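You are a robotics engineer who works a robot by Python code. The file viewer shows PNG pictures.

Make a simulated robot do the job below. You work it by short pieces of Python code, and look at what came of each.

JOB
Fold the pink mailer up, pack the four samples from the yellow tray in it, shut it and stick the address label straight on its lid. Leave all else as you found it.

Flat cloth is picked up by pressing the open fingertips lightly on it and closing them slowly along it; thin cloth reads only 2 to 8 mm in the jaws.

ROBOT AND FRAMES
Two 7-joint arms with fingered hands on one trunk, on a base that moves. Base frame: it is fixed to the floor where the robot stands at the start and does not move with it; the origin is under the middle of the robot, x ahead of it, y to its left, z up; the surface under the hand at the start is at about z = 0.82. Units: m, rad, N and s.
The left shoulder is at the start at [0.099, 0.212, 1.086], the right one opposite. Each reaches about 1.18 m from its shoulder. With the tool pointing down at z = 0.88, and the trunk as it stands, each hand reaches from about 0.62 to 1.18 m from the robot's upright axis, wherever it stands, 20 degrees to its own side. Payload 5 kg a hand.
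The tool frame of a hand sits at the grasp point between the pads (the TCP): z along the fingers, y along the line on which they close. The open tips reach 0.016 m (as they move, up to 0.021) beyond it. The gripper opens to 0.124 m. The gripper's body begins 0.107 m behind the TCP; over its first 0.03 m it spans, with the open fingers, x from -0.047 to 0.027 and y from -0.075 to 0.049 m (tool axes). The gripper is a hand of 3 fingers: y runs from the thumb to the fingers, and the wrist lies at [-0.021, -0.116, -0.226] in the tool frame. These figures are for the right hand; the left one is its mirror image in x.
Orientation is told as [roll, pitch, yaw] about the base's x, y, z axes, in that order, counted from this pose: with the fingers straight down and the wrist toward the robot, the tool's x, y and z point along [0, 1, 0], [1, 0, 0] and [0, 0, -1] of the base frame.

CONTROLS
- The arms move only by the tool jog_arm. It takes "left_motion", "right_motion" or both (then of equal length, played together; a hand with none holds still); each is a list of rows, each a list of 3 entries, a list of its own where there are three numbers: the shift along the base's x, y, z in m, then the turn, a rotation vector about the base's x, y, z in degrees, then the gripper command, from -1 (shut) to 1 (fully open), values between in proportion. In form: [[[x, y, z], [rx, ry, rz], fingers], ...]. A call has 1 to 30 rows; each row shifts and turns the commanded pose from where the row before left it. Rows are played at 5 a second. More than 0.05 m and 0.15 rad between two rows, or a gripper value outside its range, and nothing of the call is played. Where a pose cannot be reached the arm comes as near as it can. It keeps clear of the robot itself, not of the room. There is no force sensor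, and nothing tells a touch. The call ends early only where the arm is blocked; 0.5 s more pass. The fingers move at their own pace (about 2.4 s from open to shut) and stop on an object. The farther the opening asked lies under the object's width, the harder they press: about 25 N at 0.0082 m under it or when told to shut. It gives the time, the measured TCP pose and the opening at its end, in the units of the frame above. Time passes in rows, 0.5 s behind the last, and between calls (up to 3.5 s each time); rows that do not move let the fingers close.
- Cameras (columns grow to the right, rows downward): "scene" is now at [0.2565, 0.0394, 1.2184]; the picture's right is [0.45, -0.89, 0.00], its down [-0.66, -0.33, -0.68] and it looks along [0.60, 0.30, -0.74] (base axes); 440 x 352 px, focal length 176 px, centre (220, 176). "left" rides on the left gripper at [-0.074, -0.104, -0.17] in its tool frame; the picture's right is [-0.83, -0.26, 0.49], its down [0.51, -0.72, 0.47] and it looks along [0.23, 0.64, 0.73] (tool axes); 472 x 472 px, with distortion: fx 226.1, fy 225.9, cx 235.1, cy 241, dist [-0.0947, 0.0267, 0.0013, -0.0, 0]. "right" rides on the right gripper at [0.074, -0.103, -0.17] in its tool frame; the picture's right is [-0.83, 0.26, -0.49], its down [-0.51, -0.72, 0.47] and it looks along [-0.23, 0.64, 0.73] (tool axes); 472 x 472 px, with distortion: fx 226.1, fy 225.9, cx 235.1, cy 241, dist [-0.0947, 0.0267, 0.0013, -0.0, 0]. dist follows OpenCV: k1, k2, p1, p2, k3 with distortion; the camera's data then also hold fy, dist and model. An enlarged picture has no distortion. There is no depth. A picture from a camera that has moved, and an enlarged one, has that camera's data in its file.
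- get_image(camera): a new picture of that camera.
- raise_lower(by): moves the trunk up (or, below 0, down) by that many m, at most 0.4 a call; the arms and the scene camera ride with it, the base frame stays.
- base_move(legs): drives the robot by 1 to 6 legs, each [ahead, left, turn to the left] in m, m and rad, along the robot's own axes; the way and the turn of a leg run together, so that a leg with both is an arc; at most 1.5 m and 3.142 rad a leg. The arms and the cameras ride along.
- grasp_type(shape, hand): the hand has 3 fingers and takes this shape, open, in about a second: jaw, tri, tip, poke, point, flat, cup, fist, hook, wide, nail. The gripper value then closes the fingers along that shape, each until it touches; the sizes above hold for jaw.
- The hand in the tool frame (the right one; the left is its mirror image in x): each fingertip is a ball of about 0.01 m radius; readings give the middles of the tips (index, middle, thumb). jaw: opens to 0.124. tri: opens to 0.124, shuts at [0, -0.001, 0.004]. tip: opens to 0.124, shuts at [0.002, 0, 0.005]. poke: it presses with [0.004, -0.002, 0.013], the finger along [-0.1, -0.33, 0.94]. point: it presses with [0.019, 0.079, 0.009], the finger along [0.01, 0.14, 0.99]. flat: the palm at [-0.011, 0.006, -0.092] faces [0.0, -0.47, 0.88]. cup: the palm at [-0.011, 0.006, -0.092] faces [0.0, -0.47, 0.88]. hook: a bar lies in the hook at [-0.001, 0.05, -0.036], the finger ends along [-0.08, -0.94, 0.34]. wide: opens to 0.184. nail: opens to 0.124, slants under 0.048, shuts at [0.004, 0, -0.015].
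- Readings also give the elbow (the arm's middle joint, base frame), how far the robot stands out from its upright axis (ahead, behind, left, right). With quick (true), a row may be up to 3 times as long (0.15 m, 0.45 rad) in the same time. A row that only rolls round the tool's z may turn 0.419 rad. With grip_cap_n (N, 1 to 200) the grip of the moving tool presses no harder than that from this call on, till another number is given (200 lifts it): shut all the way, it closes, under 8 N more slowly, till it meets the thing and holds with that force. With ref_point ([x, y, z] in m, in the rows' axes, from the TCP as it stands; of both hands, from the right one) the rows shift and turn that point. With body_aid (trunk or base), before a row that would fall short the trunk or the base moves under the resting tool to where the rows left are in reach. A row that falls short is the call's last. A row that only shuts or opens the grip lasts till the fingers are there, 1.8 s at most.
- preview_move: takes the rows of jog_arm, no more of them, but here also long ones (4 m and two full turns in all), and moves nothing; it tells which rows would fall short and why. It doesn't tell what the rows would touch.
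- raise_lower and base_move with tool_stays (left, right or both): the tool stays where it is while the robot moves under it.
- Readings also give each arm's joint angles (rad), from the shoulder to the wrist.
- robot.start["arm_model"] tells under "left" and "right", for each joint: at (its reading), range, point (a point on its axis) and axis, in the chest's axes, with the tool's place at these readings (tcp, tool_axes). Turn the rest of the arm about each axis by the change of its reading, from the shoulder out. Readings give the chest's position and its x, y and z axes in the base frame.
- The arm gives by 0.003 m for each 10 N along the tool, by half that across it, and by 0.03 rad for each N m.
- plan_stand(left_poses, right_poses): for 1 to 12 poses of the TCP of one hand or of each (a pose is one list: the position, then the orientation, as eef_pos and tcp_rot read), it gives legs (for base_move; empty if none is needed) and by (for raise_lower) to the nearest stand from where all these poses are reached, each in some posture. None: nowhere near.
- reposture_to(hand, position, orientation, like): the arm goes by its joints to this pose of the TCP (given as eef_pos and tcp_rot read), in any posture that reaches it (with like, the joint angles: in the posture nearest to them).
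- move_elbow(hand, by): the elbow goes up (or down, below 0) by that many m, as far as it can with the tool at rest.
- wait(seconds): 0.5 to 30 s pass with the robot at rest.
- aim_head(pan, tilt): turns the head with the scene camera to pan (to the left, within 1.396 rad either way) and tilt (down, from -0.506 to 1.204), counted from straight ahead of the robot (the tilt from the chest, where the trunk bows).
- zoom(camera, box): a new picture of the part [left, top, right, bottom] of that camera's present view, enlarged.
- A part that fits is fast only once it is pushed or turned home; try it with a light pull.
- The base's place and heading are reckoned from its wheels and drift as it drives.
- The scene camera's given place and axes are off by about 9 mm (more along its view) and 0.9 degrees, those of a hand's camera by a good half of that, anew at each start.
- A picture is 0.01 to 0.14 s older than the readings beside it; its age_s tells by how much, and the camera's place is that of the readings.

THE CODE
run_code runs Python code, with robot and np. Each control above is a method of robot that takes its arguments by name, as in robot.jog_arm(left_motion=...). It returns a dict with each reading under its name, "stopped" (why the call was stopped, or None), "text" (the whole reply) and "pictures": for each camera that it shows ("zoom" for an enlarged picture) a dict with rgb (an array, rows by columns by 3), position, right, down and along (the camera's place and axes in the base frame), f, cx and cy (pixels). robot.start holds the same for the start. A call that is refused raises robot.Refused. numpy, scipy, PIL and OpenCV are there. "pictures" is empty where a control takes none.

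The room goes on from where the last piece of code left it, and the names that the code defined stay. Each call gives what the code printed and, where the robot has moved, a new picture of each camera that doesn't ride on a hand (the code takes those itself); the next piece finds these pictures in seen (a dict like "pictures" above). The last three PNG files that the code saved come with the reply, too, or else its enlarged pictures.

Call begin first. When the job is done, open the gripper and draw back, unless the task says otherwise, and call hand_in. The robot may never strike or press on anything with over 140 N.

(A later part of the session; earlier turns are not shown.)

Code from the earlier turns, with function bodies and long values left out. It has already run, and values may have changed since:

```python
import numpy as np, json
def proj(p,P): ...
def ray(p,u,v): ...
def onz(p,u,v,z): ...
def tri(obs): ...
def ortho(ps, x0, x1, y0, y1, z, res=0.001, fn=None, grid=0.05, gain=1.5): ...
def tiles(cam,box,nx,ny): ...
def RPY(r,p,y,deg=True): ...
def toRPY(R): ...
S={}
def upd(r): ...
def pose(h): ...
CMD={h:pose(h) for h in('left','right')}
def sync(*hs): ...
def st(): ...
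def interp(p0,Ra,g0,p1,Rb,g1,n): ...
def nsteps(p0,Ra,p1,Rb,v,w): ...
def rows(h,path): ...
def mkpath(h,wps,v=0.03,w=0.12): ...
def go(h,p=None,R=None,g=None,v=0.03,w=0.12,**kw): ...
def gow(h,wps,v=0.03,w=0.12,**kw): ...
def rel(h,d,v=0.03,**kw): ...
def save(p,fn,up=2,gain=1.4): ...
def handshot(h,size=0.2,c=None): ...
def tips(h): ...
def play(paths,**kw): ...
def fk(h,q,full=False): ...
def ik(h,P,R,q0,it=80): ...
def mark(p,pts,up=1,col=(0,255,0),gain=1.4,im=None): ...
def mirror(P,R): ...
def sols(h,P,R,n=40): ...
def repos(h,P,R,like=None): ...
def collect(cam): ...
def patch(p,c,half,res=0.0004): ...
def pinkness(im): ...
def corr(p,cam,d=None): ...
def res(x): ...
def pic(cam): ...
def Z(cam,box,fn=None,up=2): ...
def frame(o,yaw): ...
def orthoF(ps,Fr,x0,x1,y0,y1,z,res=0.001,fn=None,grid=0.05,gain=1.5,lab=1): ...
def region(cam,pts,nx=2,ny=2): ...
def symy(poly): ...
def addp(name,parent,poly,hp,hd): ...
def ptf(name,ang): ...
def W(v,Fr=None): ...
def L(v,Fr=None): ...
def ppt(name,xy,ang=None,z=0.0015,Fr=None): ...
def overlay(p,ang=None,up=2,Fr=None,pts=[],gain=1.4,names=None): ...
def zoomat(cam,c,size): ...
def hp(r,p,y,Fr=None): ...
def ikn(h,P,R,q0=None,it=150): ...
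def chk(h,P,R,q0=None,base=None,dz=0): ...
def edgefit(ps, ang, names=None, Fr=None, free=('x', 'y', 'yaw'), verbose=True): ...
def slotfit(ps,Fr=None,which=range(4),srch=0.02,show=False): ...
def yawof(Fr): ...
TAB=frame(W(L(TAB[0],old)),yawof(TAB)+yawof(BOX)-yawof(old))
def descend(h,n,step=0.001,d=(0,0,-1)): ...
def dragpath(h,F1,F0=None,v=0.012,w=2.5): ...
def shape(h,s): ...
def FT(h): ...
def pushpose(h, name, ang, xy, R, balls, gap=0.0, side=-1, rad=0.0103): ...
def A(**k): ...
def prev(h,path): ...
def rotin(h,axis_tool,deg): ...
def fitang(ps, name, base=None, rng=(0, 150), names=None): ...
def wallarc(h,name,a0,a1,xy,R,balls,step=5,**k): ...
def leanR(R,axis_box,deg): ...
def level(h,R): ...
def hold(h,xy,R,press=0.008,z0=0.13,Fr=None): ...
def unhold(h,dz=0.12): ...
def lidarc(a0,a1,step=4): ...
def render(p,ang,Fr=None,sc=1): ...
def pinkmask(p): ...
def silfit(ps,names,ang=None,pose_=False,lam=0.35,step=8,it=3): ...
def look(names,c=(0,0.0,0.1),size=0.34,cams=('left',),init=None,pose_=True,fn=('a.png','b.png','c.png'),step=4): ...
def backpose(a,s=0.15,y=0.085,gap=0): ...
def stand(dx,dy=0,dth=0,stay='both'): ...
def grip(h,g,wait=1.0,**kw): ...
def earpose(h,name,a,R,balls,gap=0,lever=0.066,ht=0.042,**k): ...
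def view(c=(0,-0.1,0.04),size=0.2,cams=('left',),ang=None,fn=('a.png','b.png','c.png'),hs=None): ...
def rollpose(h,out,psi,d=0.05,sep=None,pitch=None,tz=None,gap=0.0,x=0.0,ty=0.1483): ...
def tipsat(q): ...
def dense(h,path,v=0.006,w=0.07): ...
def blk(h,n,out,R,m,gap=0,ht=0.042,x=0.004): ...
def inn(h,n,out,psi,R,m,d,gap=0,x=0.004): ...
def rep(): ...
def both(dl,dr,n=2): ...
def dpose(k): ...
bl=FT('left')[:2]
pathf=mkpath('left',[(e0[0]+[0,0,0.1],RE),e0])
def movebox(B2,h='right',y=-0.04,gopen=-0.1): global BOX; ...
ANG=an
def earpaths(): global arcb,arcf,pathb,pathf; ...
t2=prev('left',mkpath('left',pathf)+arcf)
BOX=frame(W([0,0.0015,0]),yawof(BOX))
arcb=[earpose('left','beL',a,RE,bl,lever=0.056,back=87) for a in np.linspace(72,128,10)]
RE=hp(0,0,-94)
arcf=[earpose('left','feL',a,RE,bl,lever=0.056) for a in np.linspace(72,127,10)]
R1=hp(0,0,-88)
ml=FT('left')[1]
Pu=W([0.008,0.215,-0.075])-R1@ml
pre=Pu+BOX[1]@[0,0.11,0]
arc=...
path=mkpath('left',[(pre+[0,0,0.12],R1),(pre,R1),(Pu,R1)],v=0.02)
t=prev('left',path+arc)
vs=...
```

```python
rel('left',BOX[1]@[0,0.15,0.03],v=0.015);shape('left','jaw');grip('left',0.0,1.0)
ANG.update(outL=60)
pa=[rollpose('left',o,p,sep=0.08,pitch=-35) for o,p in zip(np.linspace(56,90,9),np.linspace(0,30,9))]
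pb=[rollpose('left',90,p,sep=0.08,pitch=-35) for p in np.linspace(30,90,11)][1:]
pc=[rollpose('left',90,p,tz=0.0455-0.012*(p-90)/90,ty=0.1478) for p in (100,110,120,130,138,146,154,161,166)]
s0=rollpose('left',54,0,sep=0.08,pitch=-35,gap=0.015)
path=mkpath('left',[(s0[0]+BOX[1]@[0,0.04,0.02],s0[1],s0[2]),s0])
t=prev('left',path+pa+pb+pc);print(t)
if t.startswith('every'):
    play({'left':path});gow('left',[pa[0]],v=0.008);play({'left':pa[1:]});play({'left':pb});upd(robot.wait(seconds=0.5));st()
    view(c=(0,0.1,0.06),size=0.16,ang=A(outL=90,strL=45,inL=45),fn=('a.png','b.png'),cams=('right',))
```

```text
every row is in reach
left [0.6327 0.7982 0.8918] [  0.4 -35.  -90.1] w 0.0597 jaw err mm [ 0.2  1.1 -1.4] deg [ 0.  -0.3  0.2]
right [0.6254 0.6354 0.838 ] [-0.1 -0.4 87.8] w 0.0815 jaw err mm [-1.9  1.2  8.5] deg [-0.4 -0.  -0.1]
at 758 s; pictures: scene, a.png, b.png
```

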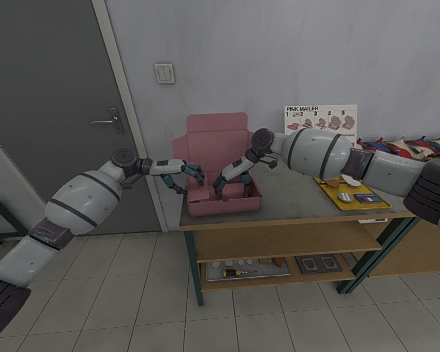

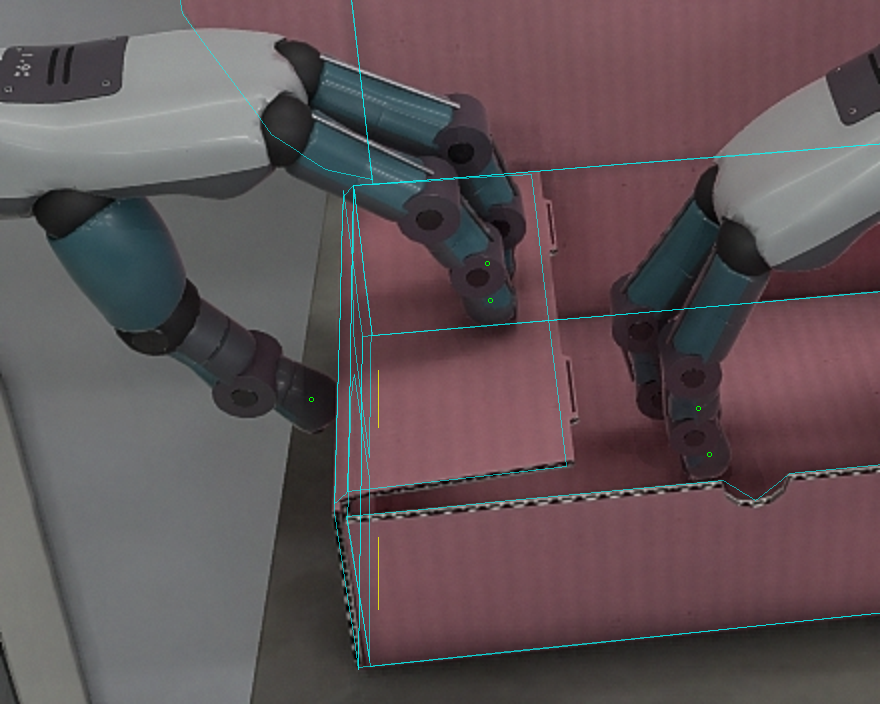

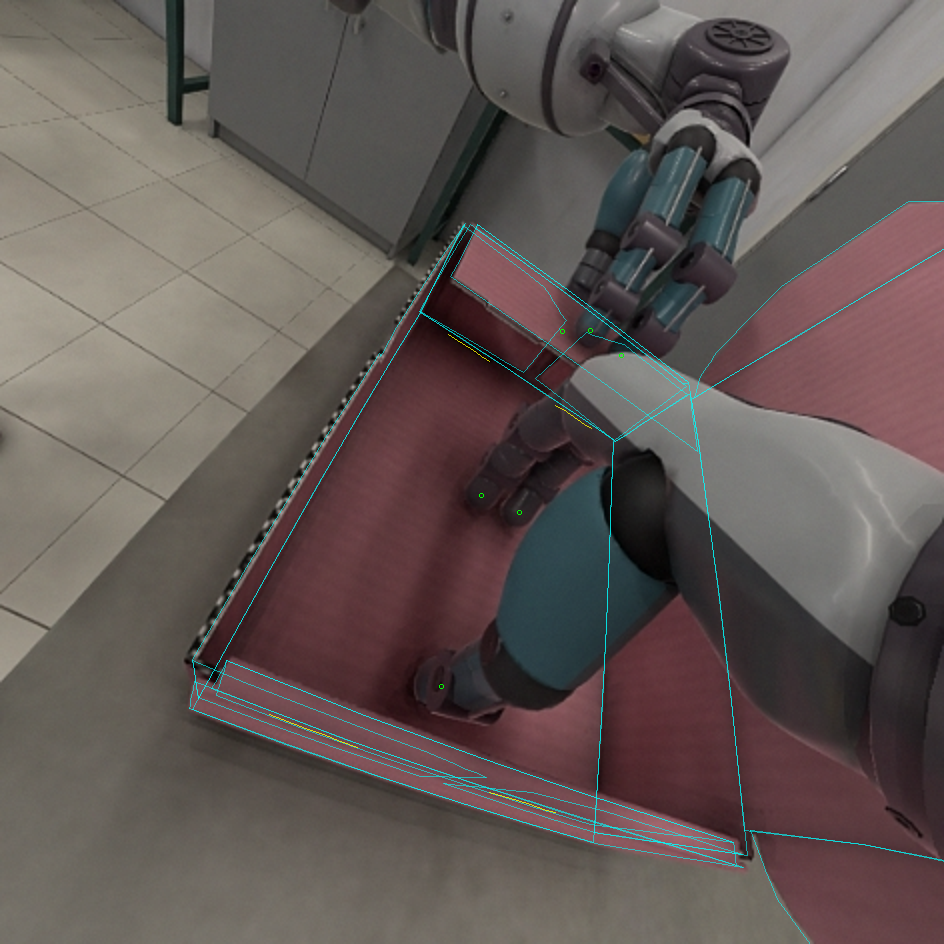

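```python
play({'left':dense('left',pc)},grip_cap_n=20);upd(robot.wait(seconds=0.5));st();print([L(t) for t in tips('left')])
play({'left':dense('left',[pc[6],pc[4],pc[2],pc[0],rollpose('left',90,85,sep=0.095,pitch=-30,gap=0.005)])},grip_cap_n=200)
gow('left',[(CMD['left'][0]+BOX[1]@[0,0.02,0.06],None,0.5),(W([-0.02,0.36,0.14]),hp(0,0,-90))])
shape('left','flat')
unhold('right',0.12);go('right',W([-0.01,-0.14,0.14]),hp(0,0,90));shape('right','flat');upd(robot.wait(seconds=1.5))
ANG.update(outL=84,strL=61,inL=61,front=87,back=86.5)
an,BOX=look(['lid'],cams=('left',),fn=('c.png',),step=2);ANG=an
ml=FT('left')[1];mr=FT('right')[1];print(ml,mr)
RLp=hp(0,0,-89);RRp=hp(0,0,91)
b0=blk('left','L',84,RLp,ml,gap=0.002);i0=inn('right','L',84,120,RRp,mr,0.052,gap=0.004)
pl=mkpath('left',[(b0[0]+BOX[1]@[0,0.04,0.0],RLp),b0],v=0.02)
pr=mkpath('right',[(i0[0]+BOX[1]@[0,-0.02,0.03],RRp),i0],v=0.02)
i1=inn('right','L',90,180,RRp,mr,0.058)
t1,t2=prev('left',pl),prev('right',pr+[i1]);print(t1,t2)
if t1.startswith('every') and t2.startswith('every'):
    play({'left':pl});play({'right':pr});upd(robot.wait(seconds=0.5));st()
    view(c=(0,0.08,0.04),size=0.17,fn=('a.png','b.png'),cams=('right',))
```

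```text
left [0.6318 0.8063 0.858 ] [ -0.1   7.  -89.7] w 0.0262 jaw err mm [-0.7  0.1  0.4] deg [-0.2  0.1  0.3]
right [0.6243 0.6355 0.8377] [-0.1 -0.4 87.8] w 0.0814 jaw err mm [-3.   1.3  8.2] deg [-0.4 -0.  -0.1]
[array([-0.0081,  0.1046,  0.0293]), array([0.0144, 0.1032, 0.0293]), array([-0.0019,  0.1466,  0.0374])]
{'lid': -1.5} (array([0.6313, 0.6822, 0.8205]), np.float64(-0.07))
[ 0.0151  0.1305 -0.0241] [-0.0151  0.1308 -0.0249]
every row is in reach every row is in reach
left [0.617  0.9689 0.8382] [ -0.1   0.  -89. ] w 0.1188 flat err mm [-1.3  1.9 -0. ] deg [-0.   0.1  0.1]
right [0.6219 0.6395 0.8698] [-0.4 -2.1 90.6] w 0.0001 flat err mm [-0.6  3.4  2.5] deg [ 2.1 -0.4 -0.4]
at 781 s; pictures: scene, c.png, a.png, b.png
```

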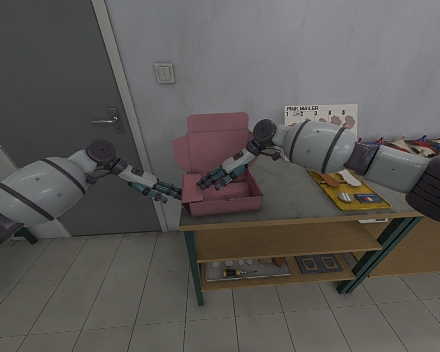

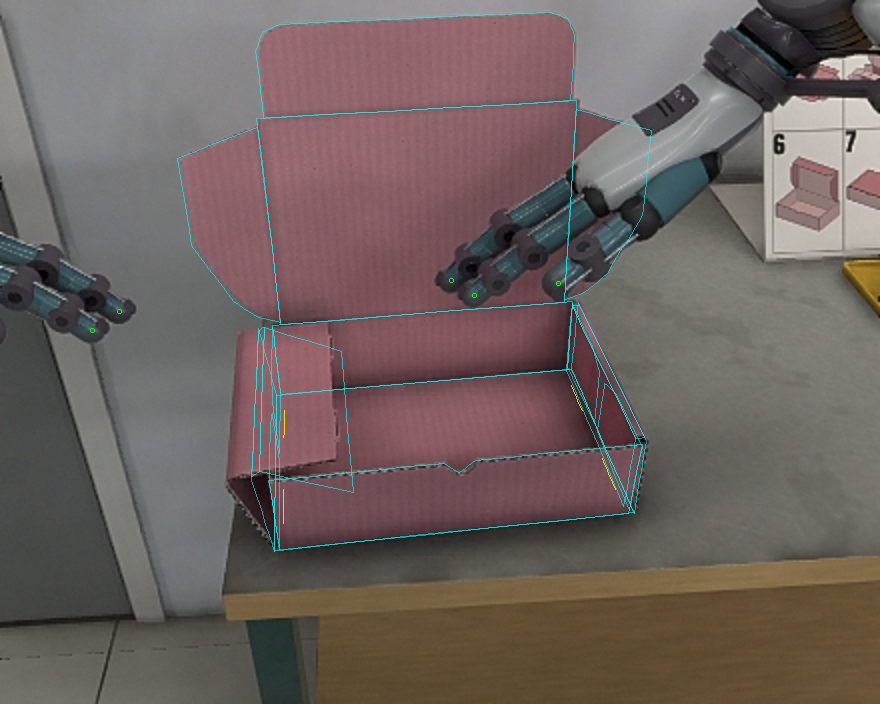

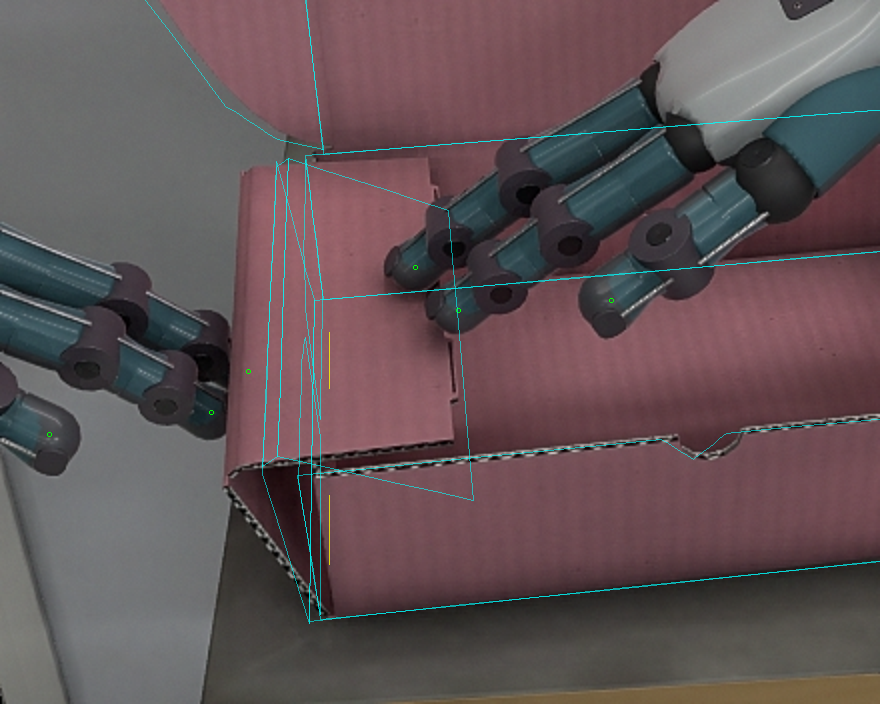

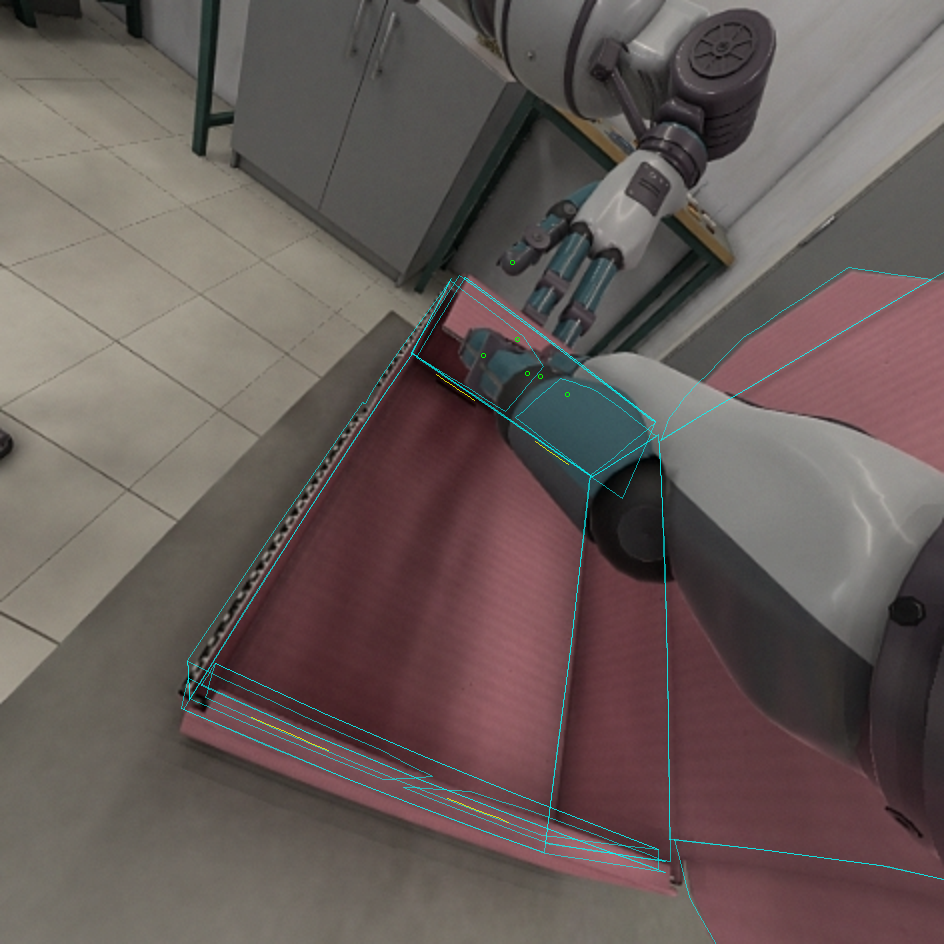

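```python
rel('right',[0,0,0.03],v=0.008);rel('left',BOX[1]@[0,0.05,0.0],v=0.012);rel('left',BOX[1]@[0,0.08,0.08]);go('right',W([-0.01,-0.14,0.14]))
shape('right','jaw');shape('left','jaw');grip('right',0.35,0);grip('left',0.3,0.5)
ANG.update(outL=69,strL=55,inL=55)
an,BOX=look(['lid','outL','inL'],cams=('left',),fn=('a.png','b.png'),step=4);ANG=an
```

```text
{'lid': -1.5, 'outL': 69.0, 'inL': 52.0} (array([0.6328, 0.6701, 0.8205]), np.float64(0.73))
at 792 s; pictures: scene, a.png, b.png
```

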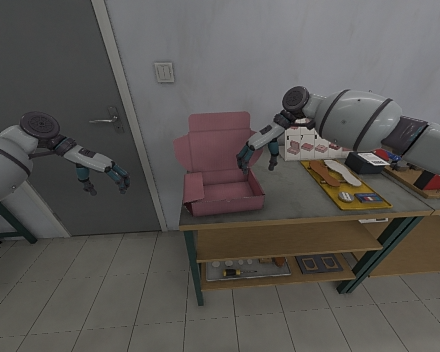

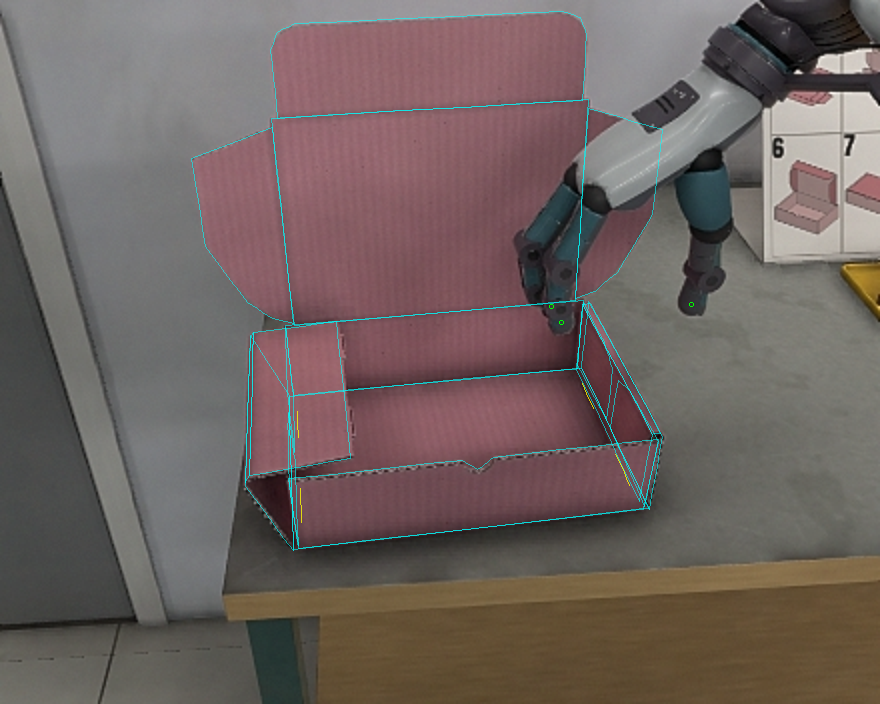

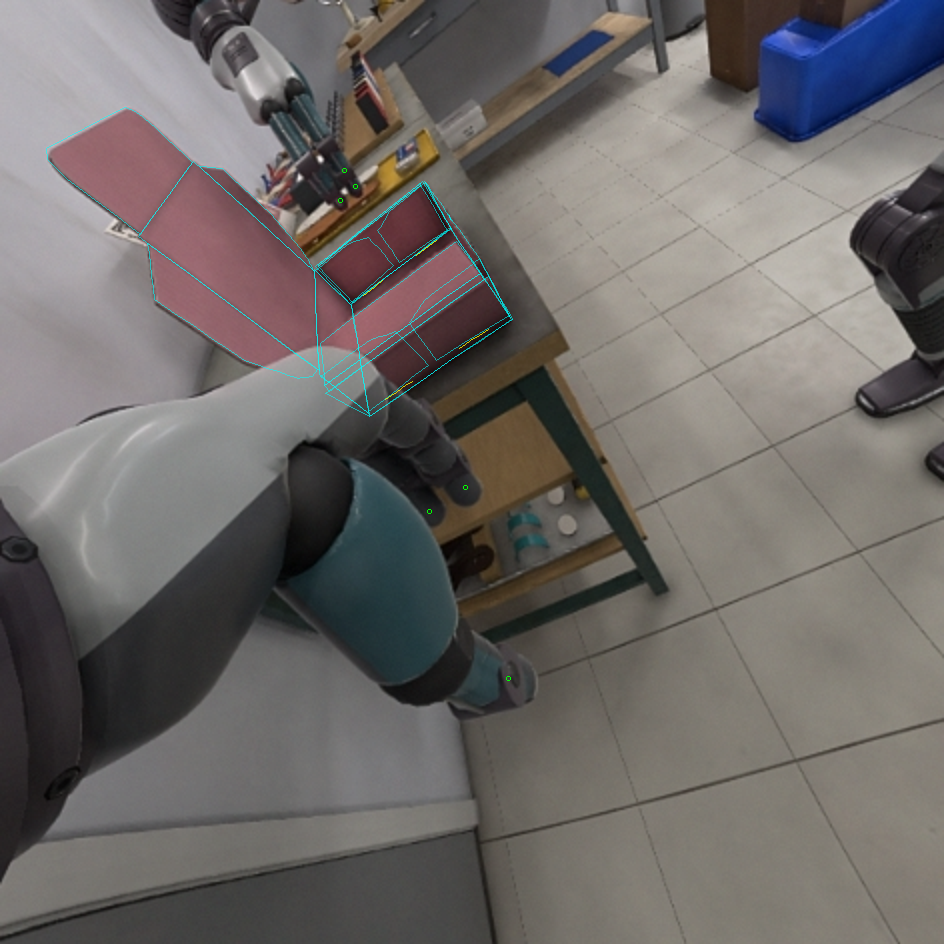

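```python
hold('right',(-0.005,-0.045),hp(0,0,88),press=0.009,z0=0.14)
q0=rollpose('left',90,84,tz=0.047,ty=0.1478)
pc=[rollpose('left',90,p,tz=0.0455-0.012*(p-90)/90,ty=0.1478) for p in (100,110,120,130,138,146,154,161,166)]
gow('left',[(q0[0]+BOX[1]@[0,0.05,0.06],q0[1],q0[2]),(q0[0]+BOX[1]@[0,0.04,0.003],None)],v=0.02)
go('left',q0[0],v=0.005);play({'left':dense('left',pc)},grip_cap_n=200)
grip('left',-1,0.5);st();print([L(t) for t in tips('left')])
view(c=(0,0.1,0.04),size=0.14,ang=A(outL=90,strL=82,inL=82),fn=('a.png',),cams=())
upd(robot.wait(seconds=30));print([L(t) for t in tips('left')])
play({'left':dense('left',[pc[6],pc[4],pc[2],pc[0],rollpose('left',90,85,sep=0.095,pitch=-30,gap=0.005)])})
gow('left',[(CMD['left'][0]+BOX[1]@[0,0.02,0.06],None,0.5),(W([-0.02,0.36,0.14]),hp(0,0,-90))])
an,Fb=look(['outL','inL'],c=(0,0.05,0.05),size=0.22,cams=('left',),init=A(outL=80,strL=60,inL=58),fn=('b.png','c.png'),step=4,pose_=False)
```

```text
left [0.6326 0.794  0.8619] [  0.3   6.4 -88.8] w 0.0238 jaw err mm [ 1.4 -1.7  4.3] deg [-0.9 -0.3  0.4]
right [0.6269 0.6262 0.8377] [-0.3 -0.5 88.8] w 0.0812 jaw err mm [-1.5  1.1  7.9] deg [ 0.2 -0.3  0. ]
[array([-0.0063,  0.1071,  0.0356]), array([0.0173, 0.1044, 0.0362]), array([0.002 , 0.1426, 0.0413])]
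[array([-0.0074,  0.1117,  0.0352]), array([0.015 , 0.1106, 0.0379]), array([0.0011, 0.1458, 0.0417])]
{'outL': 86.0, 'inL': 44.0}
at 845 s; pictures: scene, a.png, b.png, c.png
```

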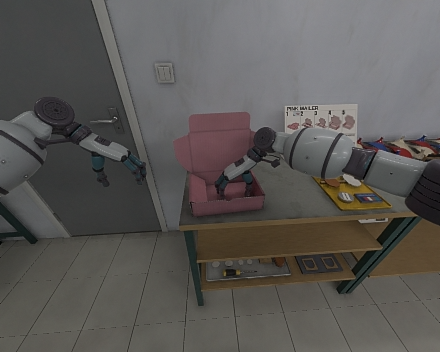

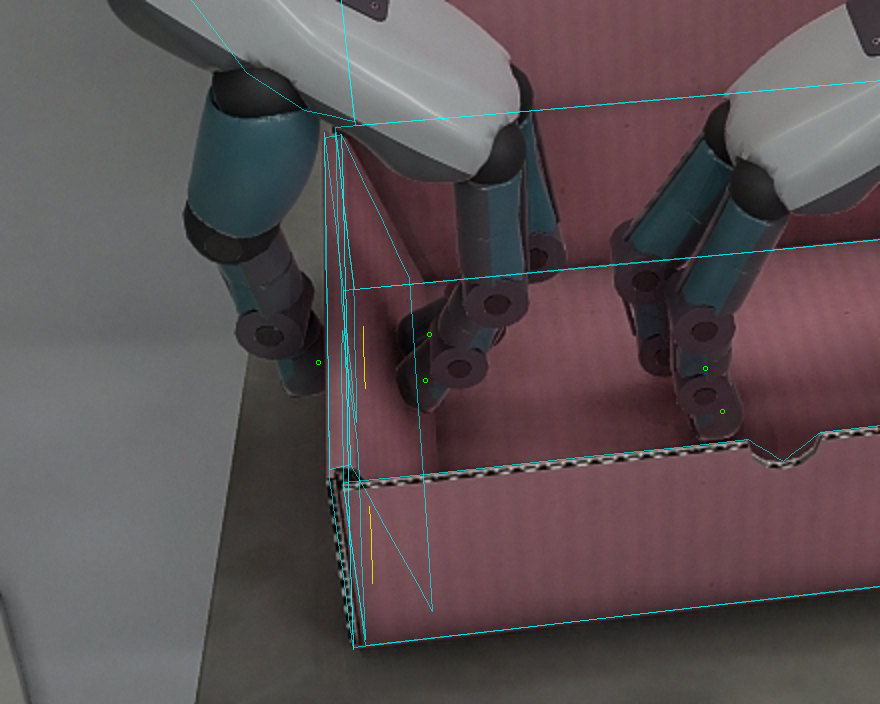

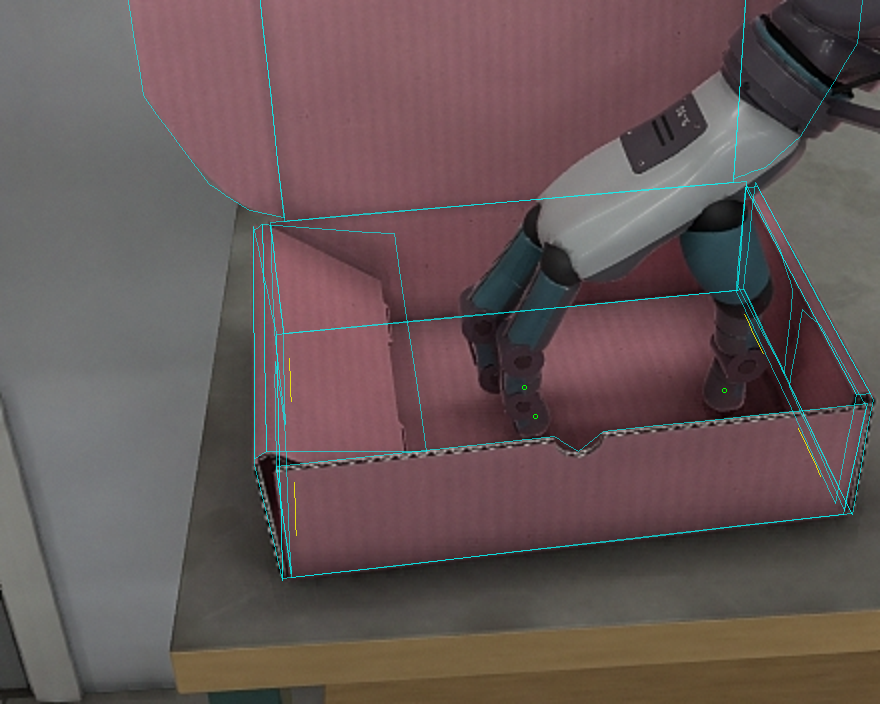

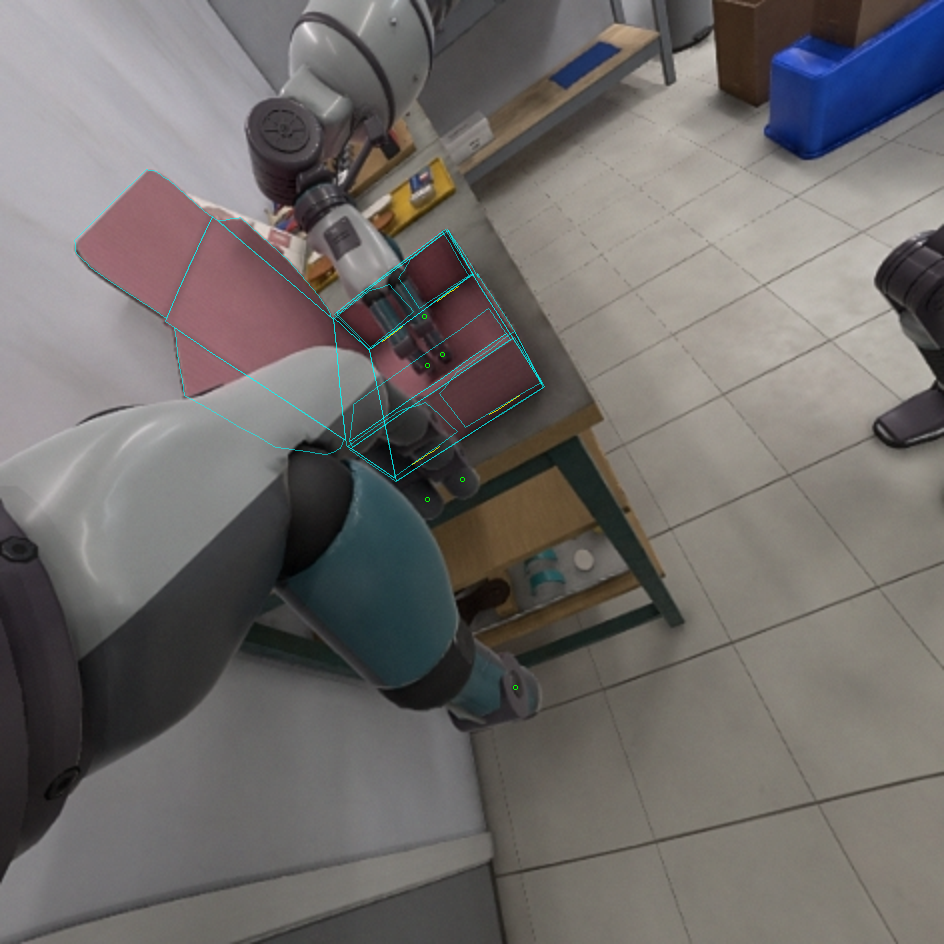

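```python
ANG.update(outL=86,strL=64,inL=64)
shape('left','flat')
unhold('right',0.12);go('right',W([-0.01,-0.14,0.14]),hp(0,0,90));shape('right','flat');upd(robot.wait(seconds=1.5))
an,BOX=look(['lid'],cams=('left',),fn=('c.png',),step=2);ANG=an
ml=FT('left')[1];mr=FT('right')[1]
RLp=hp(0,0,-89);RRp=hp(0,0,91)
b0=blk('left','L',85,RLp,ml,gap=0.002);i0=inn('right','L',85,124,RRp,mr,0.052,gap=0.004)
gow('left',[(b0[0]+BOX[1]@[0,0.04,0.0],RLp),b0],v=0.02);gow('right',[(i0[0]+BOX[1]@[0,-0.02,0.03],RRp),i0],v=0.02);upd(robot.wait(seconds=0.5))
view(c=(0,0.08,0.04),size=0.15,fn=('a.png',),cams=())
ks=np.linspace(0,1,14)
pr=[inn('right','L',85+5*min(1,k*2),124+40*k,RRp,mr,0.052+0.006*k) for k in ks]
pl=[blk('left','L',85+5.5*min(1,k*2),RLp,ml) for k in ks]
play({'left':pl,'right':pr});upd(robot.wait(seconds=0.5));rep()
view(c=(0,0.08,0.04),size=0.15,fn=('b.png',),cams=(),ang=A(outL=90,strL=82,inL=82))
```

```text
{'lid': -1.0} (array([0.6313, 0.6706, 0.8205]), np.float64(0.73))
L [0.0072 0.1508 0.044 ] R [0.0026 0.1017 0.0224] gap 0.0491 err [ 1.4  1.8 -0.9] [-2.3  0.9 -0.3] rot [-0.4  0.3  0.3] [ 0.4 -0.1 -0.3]
at 861 s; pictures: scene, c.png, a.png, b.png
```

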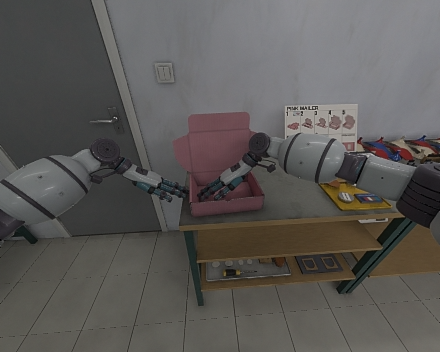

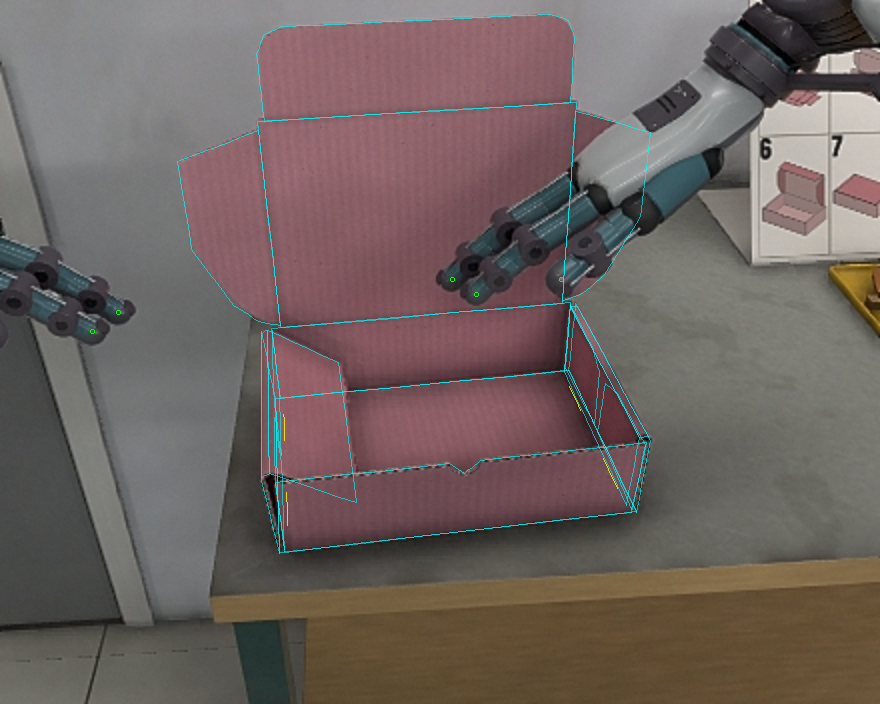

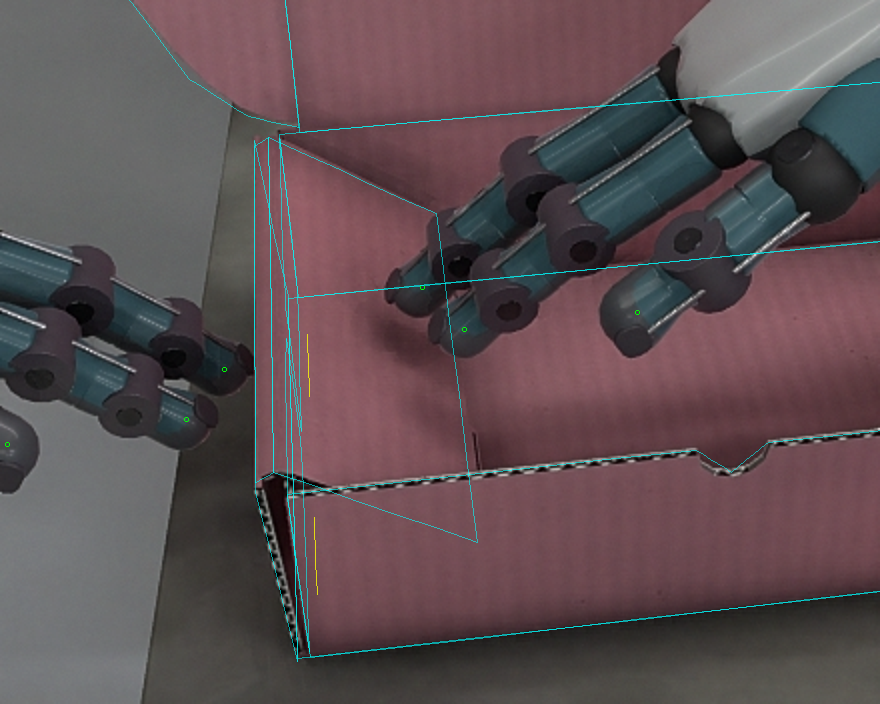

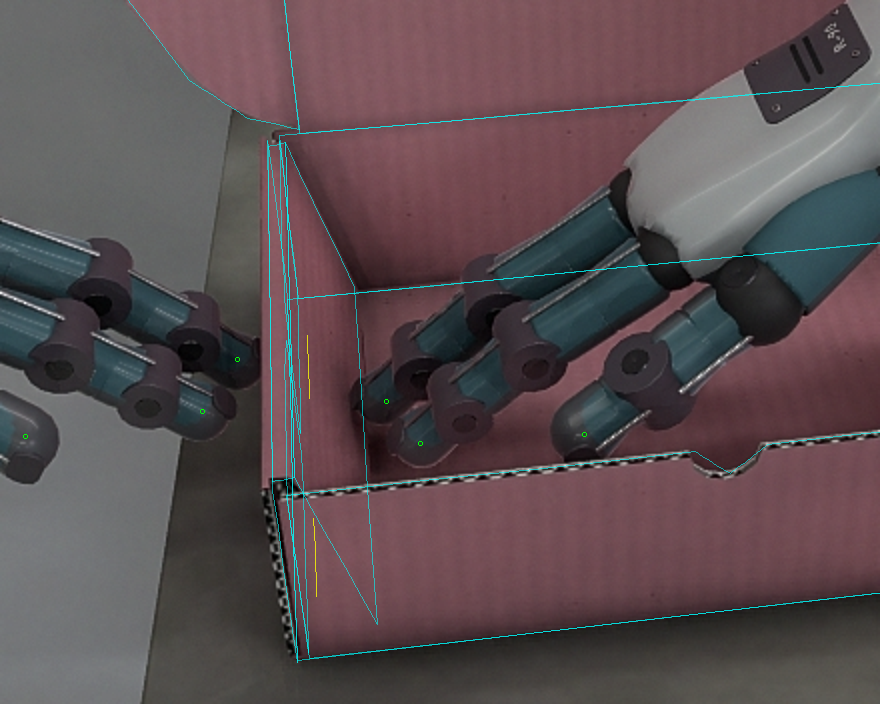

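```python
for k in range(8):
    both([0,-0.0015 if k<4 else 0,0],[0,0.004 if k<4 else 0.003,0]);rep()
    if abs(L(tips('left')[1])[1]-L(tips('right')[1])[1])<0.0305 and k>=5: break
view(c=(0,0.1,0.04),size=0.14,fn=('a.png',),cams=(),ang=A(outL=90,strL=90,inL=90))
```

```text
L [0.0062 0.1508 0.0417] R [0.0019 0.1045 0.023 ] gap 0.0463 err [ 1.3  3.1 -0.2] [-1.7  0.   0.5] rot [-0.6  0.2  0.4] [ 0.7 -0.2 -0.3]
L [0.0075 0.1519 0.043 ] R [0.0037 0.1056 0.0224] gap 0.0463 err [ 1.3  4.4 -0.2] [-1.1 -1.5  1.3] rot [-1.   0.1  0.4] [ 1.1 -0.3 -0.3]
L [0.0072 0.152  0.0427] R [0.004  0.1083 0.0242] gap 0.0436 err [ 1.7  5.8 -0.4] [-2.  -1.9  1.6] rot [-0.7 -0.1  0.5] [ 1.3 -0.3 -0.5]
L [0.0072 0.1509 0.0414] R [0.0035 0.1128 0.0211] gap 0.0380 err [ 1.2  6.9 -1.3] [-1.5 -2.9 -0.5] rot [-0.8 -0.1  0.7] [ 0.8 -0.2 -0.5]
L [0.0068 0.1469 0.0442] R [0.0048 0.1152 0.0279] gap 0.0317 err [ 1.4  6.8 -2.1] [-0.7 -3.5 -0.9] rot [-0.5 -0.   0.7] [ 0.6  0.1 -0.6]
L [0.0072 0.1511 0.0417] R [0.0051 0.12   0.0233] gap 0.0311 err [ 1.5  7.2 -1.8] [-0.7 -3.1  0.2] rot [-0.5 -0.   0.7] [ 0.9 -0.2 -0.6]
L [0.0077 0.1516 0.0416] R [0.0049 0.1197 0.0213] gap 0.0319 err [ 1.4  7.  -1. ] [-0.2 -5.2 -0.6] rot [-0.7 -0.   0.7] [ 0.9 -0.1 -0.7]
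L [0.0078 0.1558 0.0461] R [0.0053 0.1242 0.0208] gap 0.0316 err [ 1.8  7.8 -1.2] [-1.2 -4.9 -1.2] rot [-1.1 -0.3  0.8] [ 0.6  0.  -0.8]
at 869 s; pictures: scene, a.png
```

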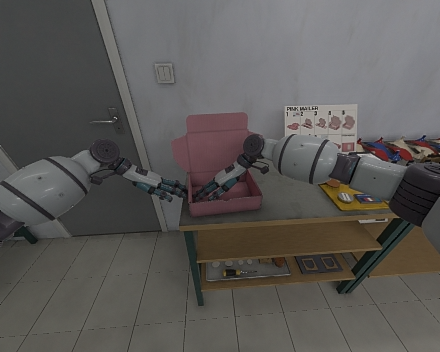

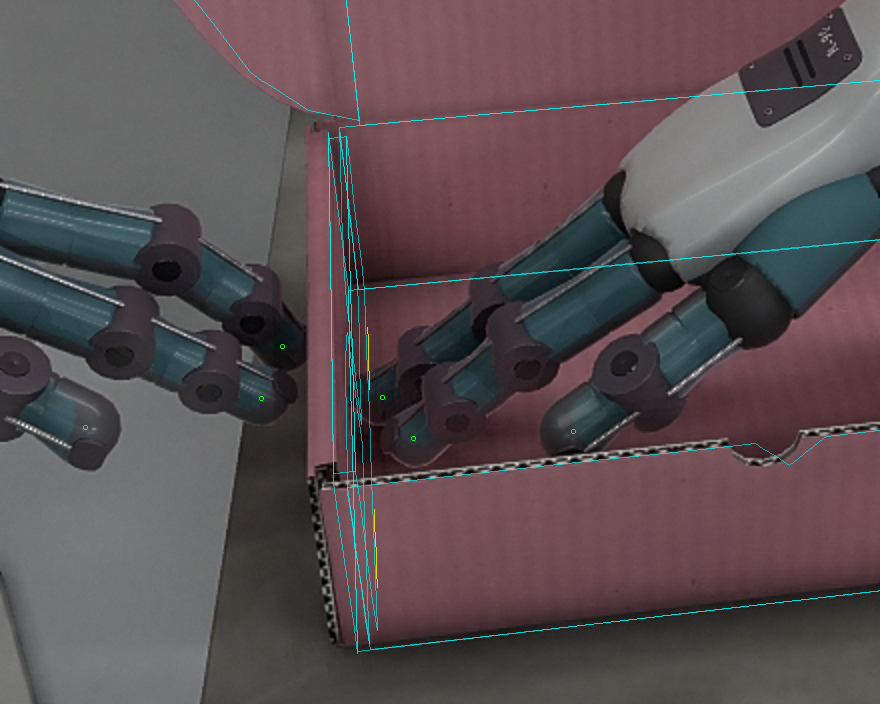

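```python
both([0,0.008,0],[0,-0.010,0],5);both([0,0.02,0],[0,-0.02,0.002],5);both([0,0.06,0.05],[0,-0.04,0.07],5)
ANG.update(outL=90,strL=90,inL=90)
go('right',W([-0.01,-0.10,0.14]),hp(0,0,90));shape('right','tip');go('right',W([0.0,-0.07,0.11]),hp(0,-10,65));upd(robot.wait(seconds=0.5))
go('left',W([-0.05,0.4,0.2]),hp(0,0,-70));shape('left','jaw')
an,BOX=look(['lid'],cams=('left','right'),fn=('b.png',),step=2);ANG=an
save(zoomat('right',W([0.0,0.128,0.01]),0.1),'a.png',gain=2.4)
```

```text
{'lid': -0.5} (array([0.6337, 0.6757, 0.8205]), np.float64(1.53))
at 883 s; pictures: scene, b.png, a.png
```

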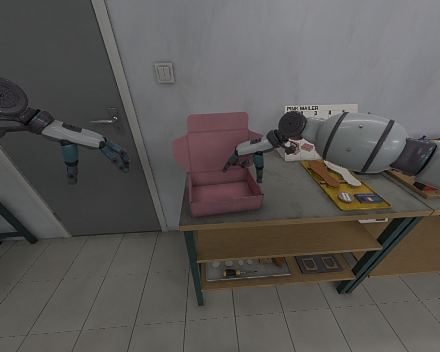

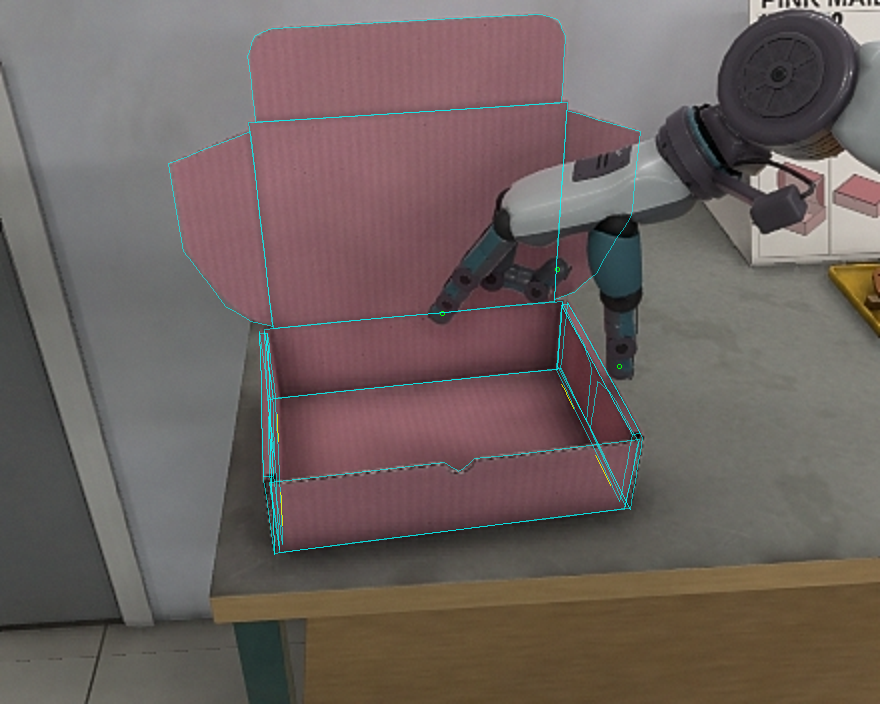

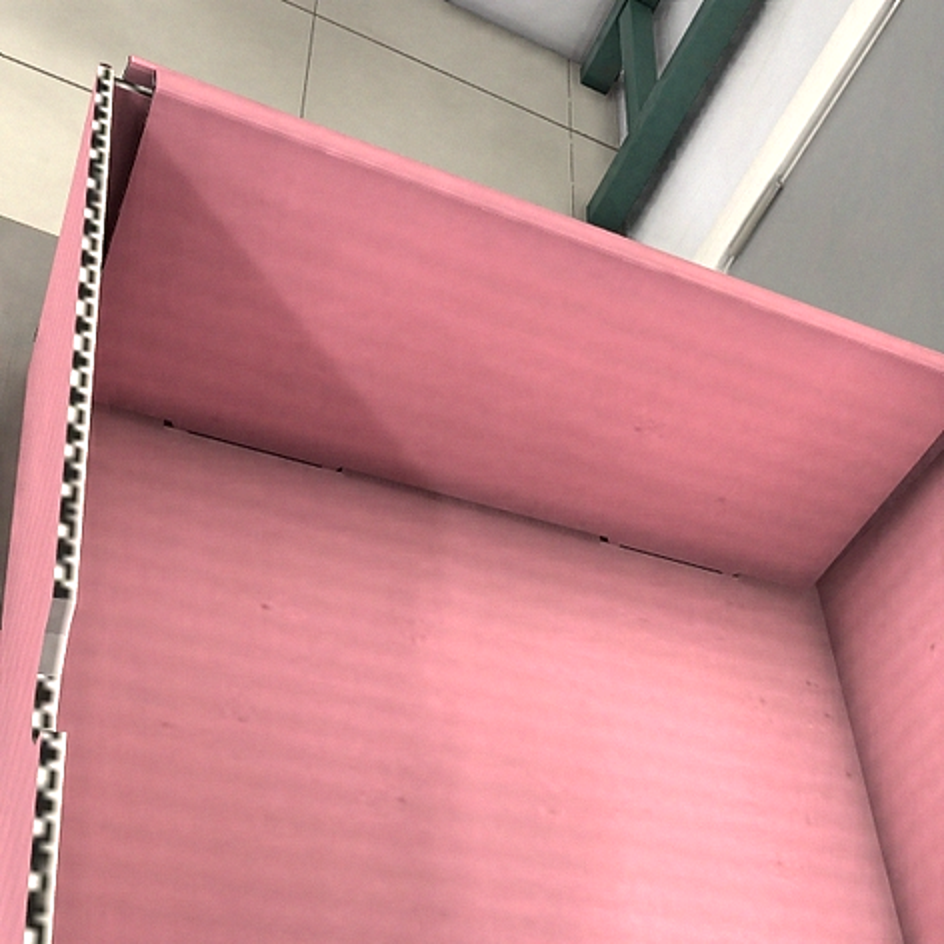

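```python
go('right',W([-0.08,-0.07,0.16]),hp(0,0,20));shape('right','jaw')
B2=frame(W([0.17,-0.32,0],TAB),yawof(TAB))
print(movebox(B2,y=-0.03))
go('right',[0.5,0.3,1.05],RPY(0,0,30));go('left',[0.45,1.0,1.05],RPY(0,0,-45))
x,y,th=S['robot x, y, heading']
upd(robot.base_move(legs=[[0.05,-0.40,-0.02]]));sync();print(S['robot x, y, heading'])
upd(robot.aim_head(pan=-0.05,tilt=0.65))
an,BOX=look(['lid'],cams=('left',),fn=('a.png',),step=4);ANG=an
ps=region('scene',[[0.42,0.3,0.82],[0.95,0.3,.82],[0.95,-0.22,.9],[.42,-0.22,.9]],3,2)
ortho(ps,0.42,0.95,-0.25,0.30,0.845,0.0005,'b.png')
```

```text
True
[-0.1412, 0.377, -0.073]
{'lid': -0.5} (array([0.6461, 0.5295, 0.8205]), np.float64(4.53))
at 909 s; pictures: scene, a.png, b.png
```

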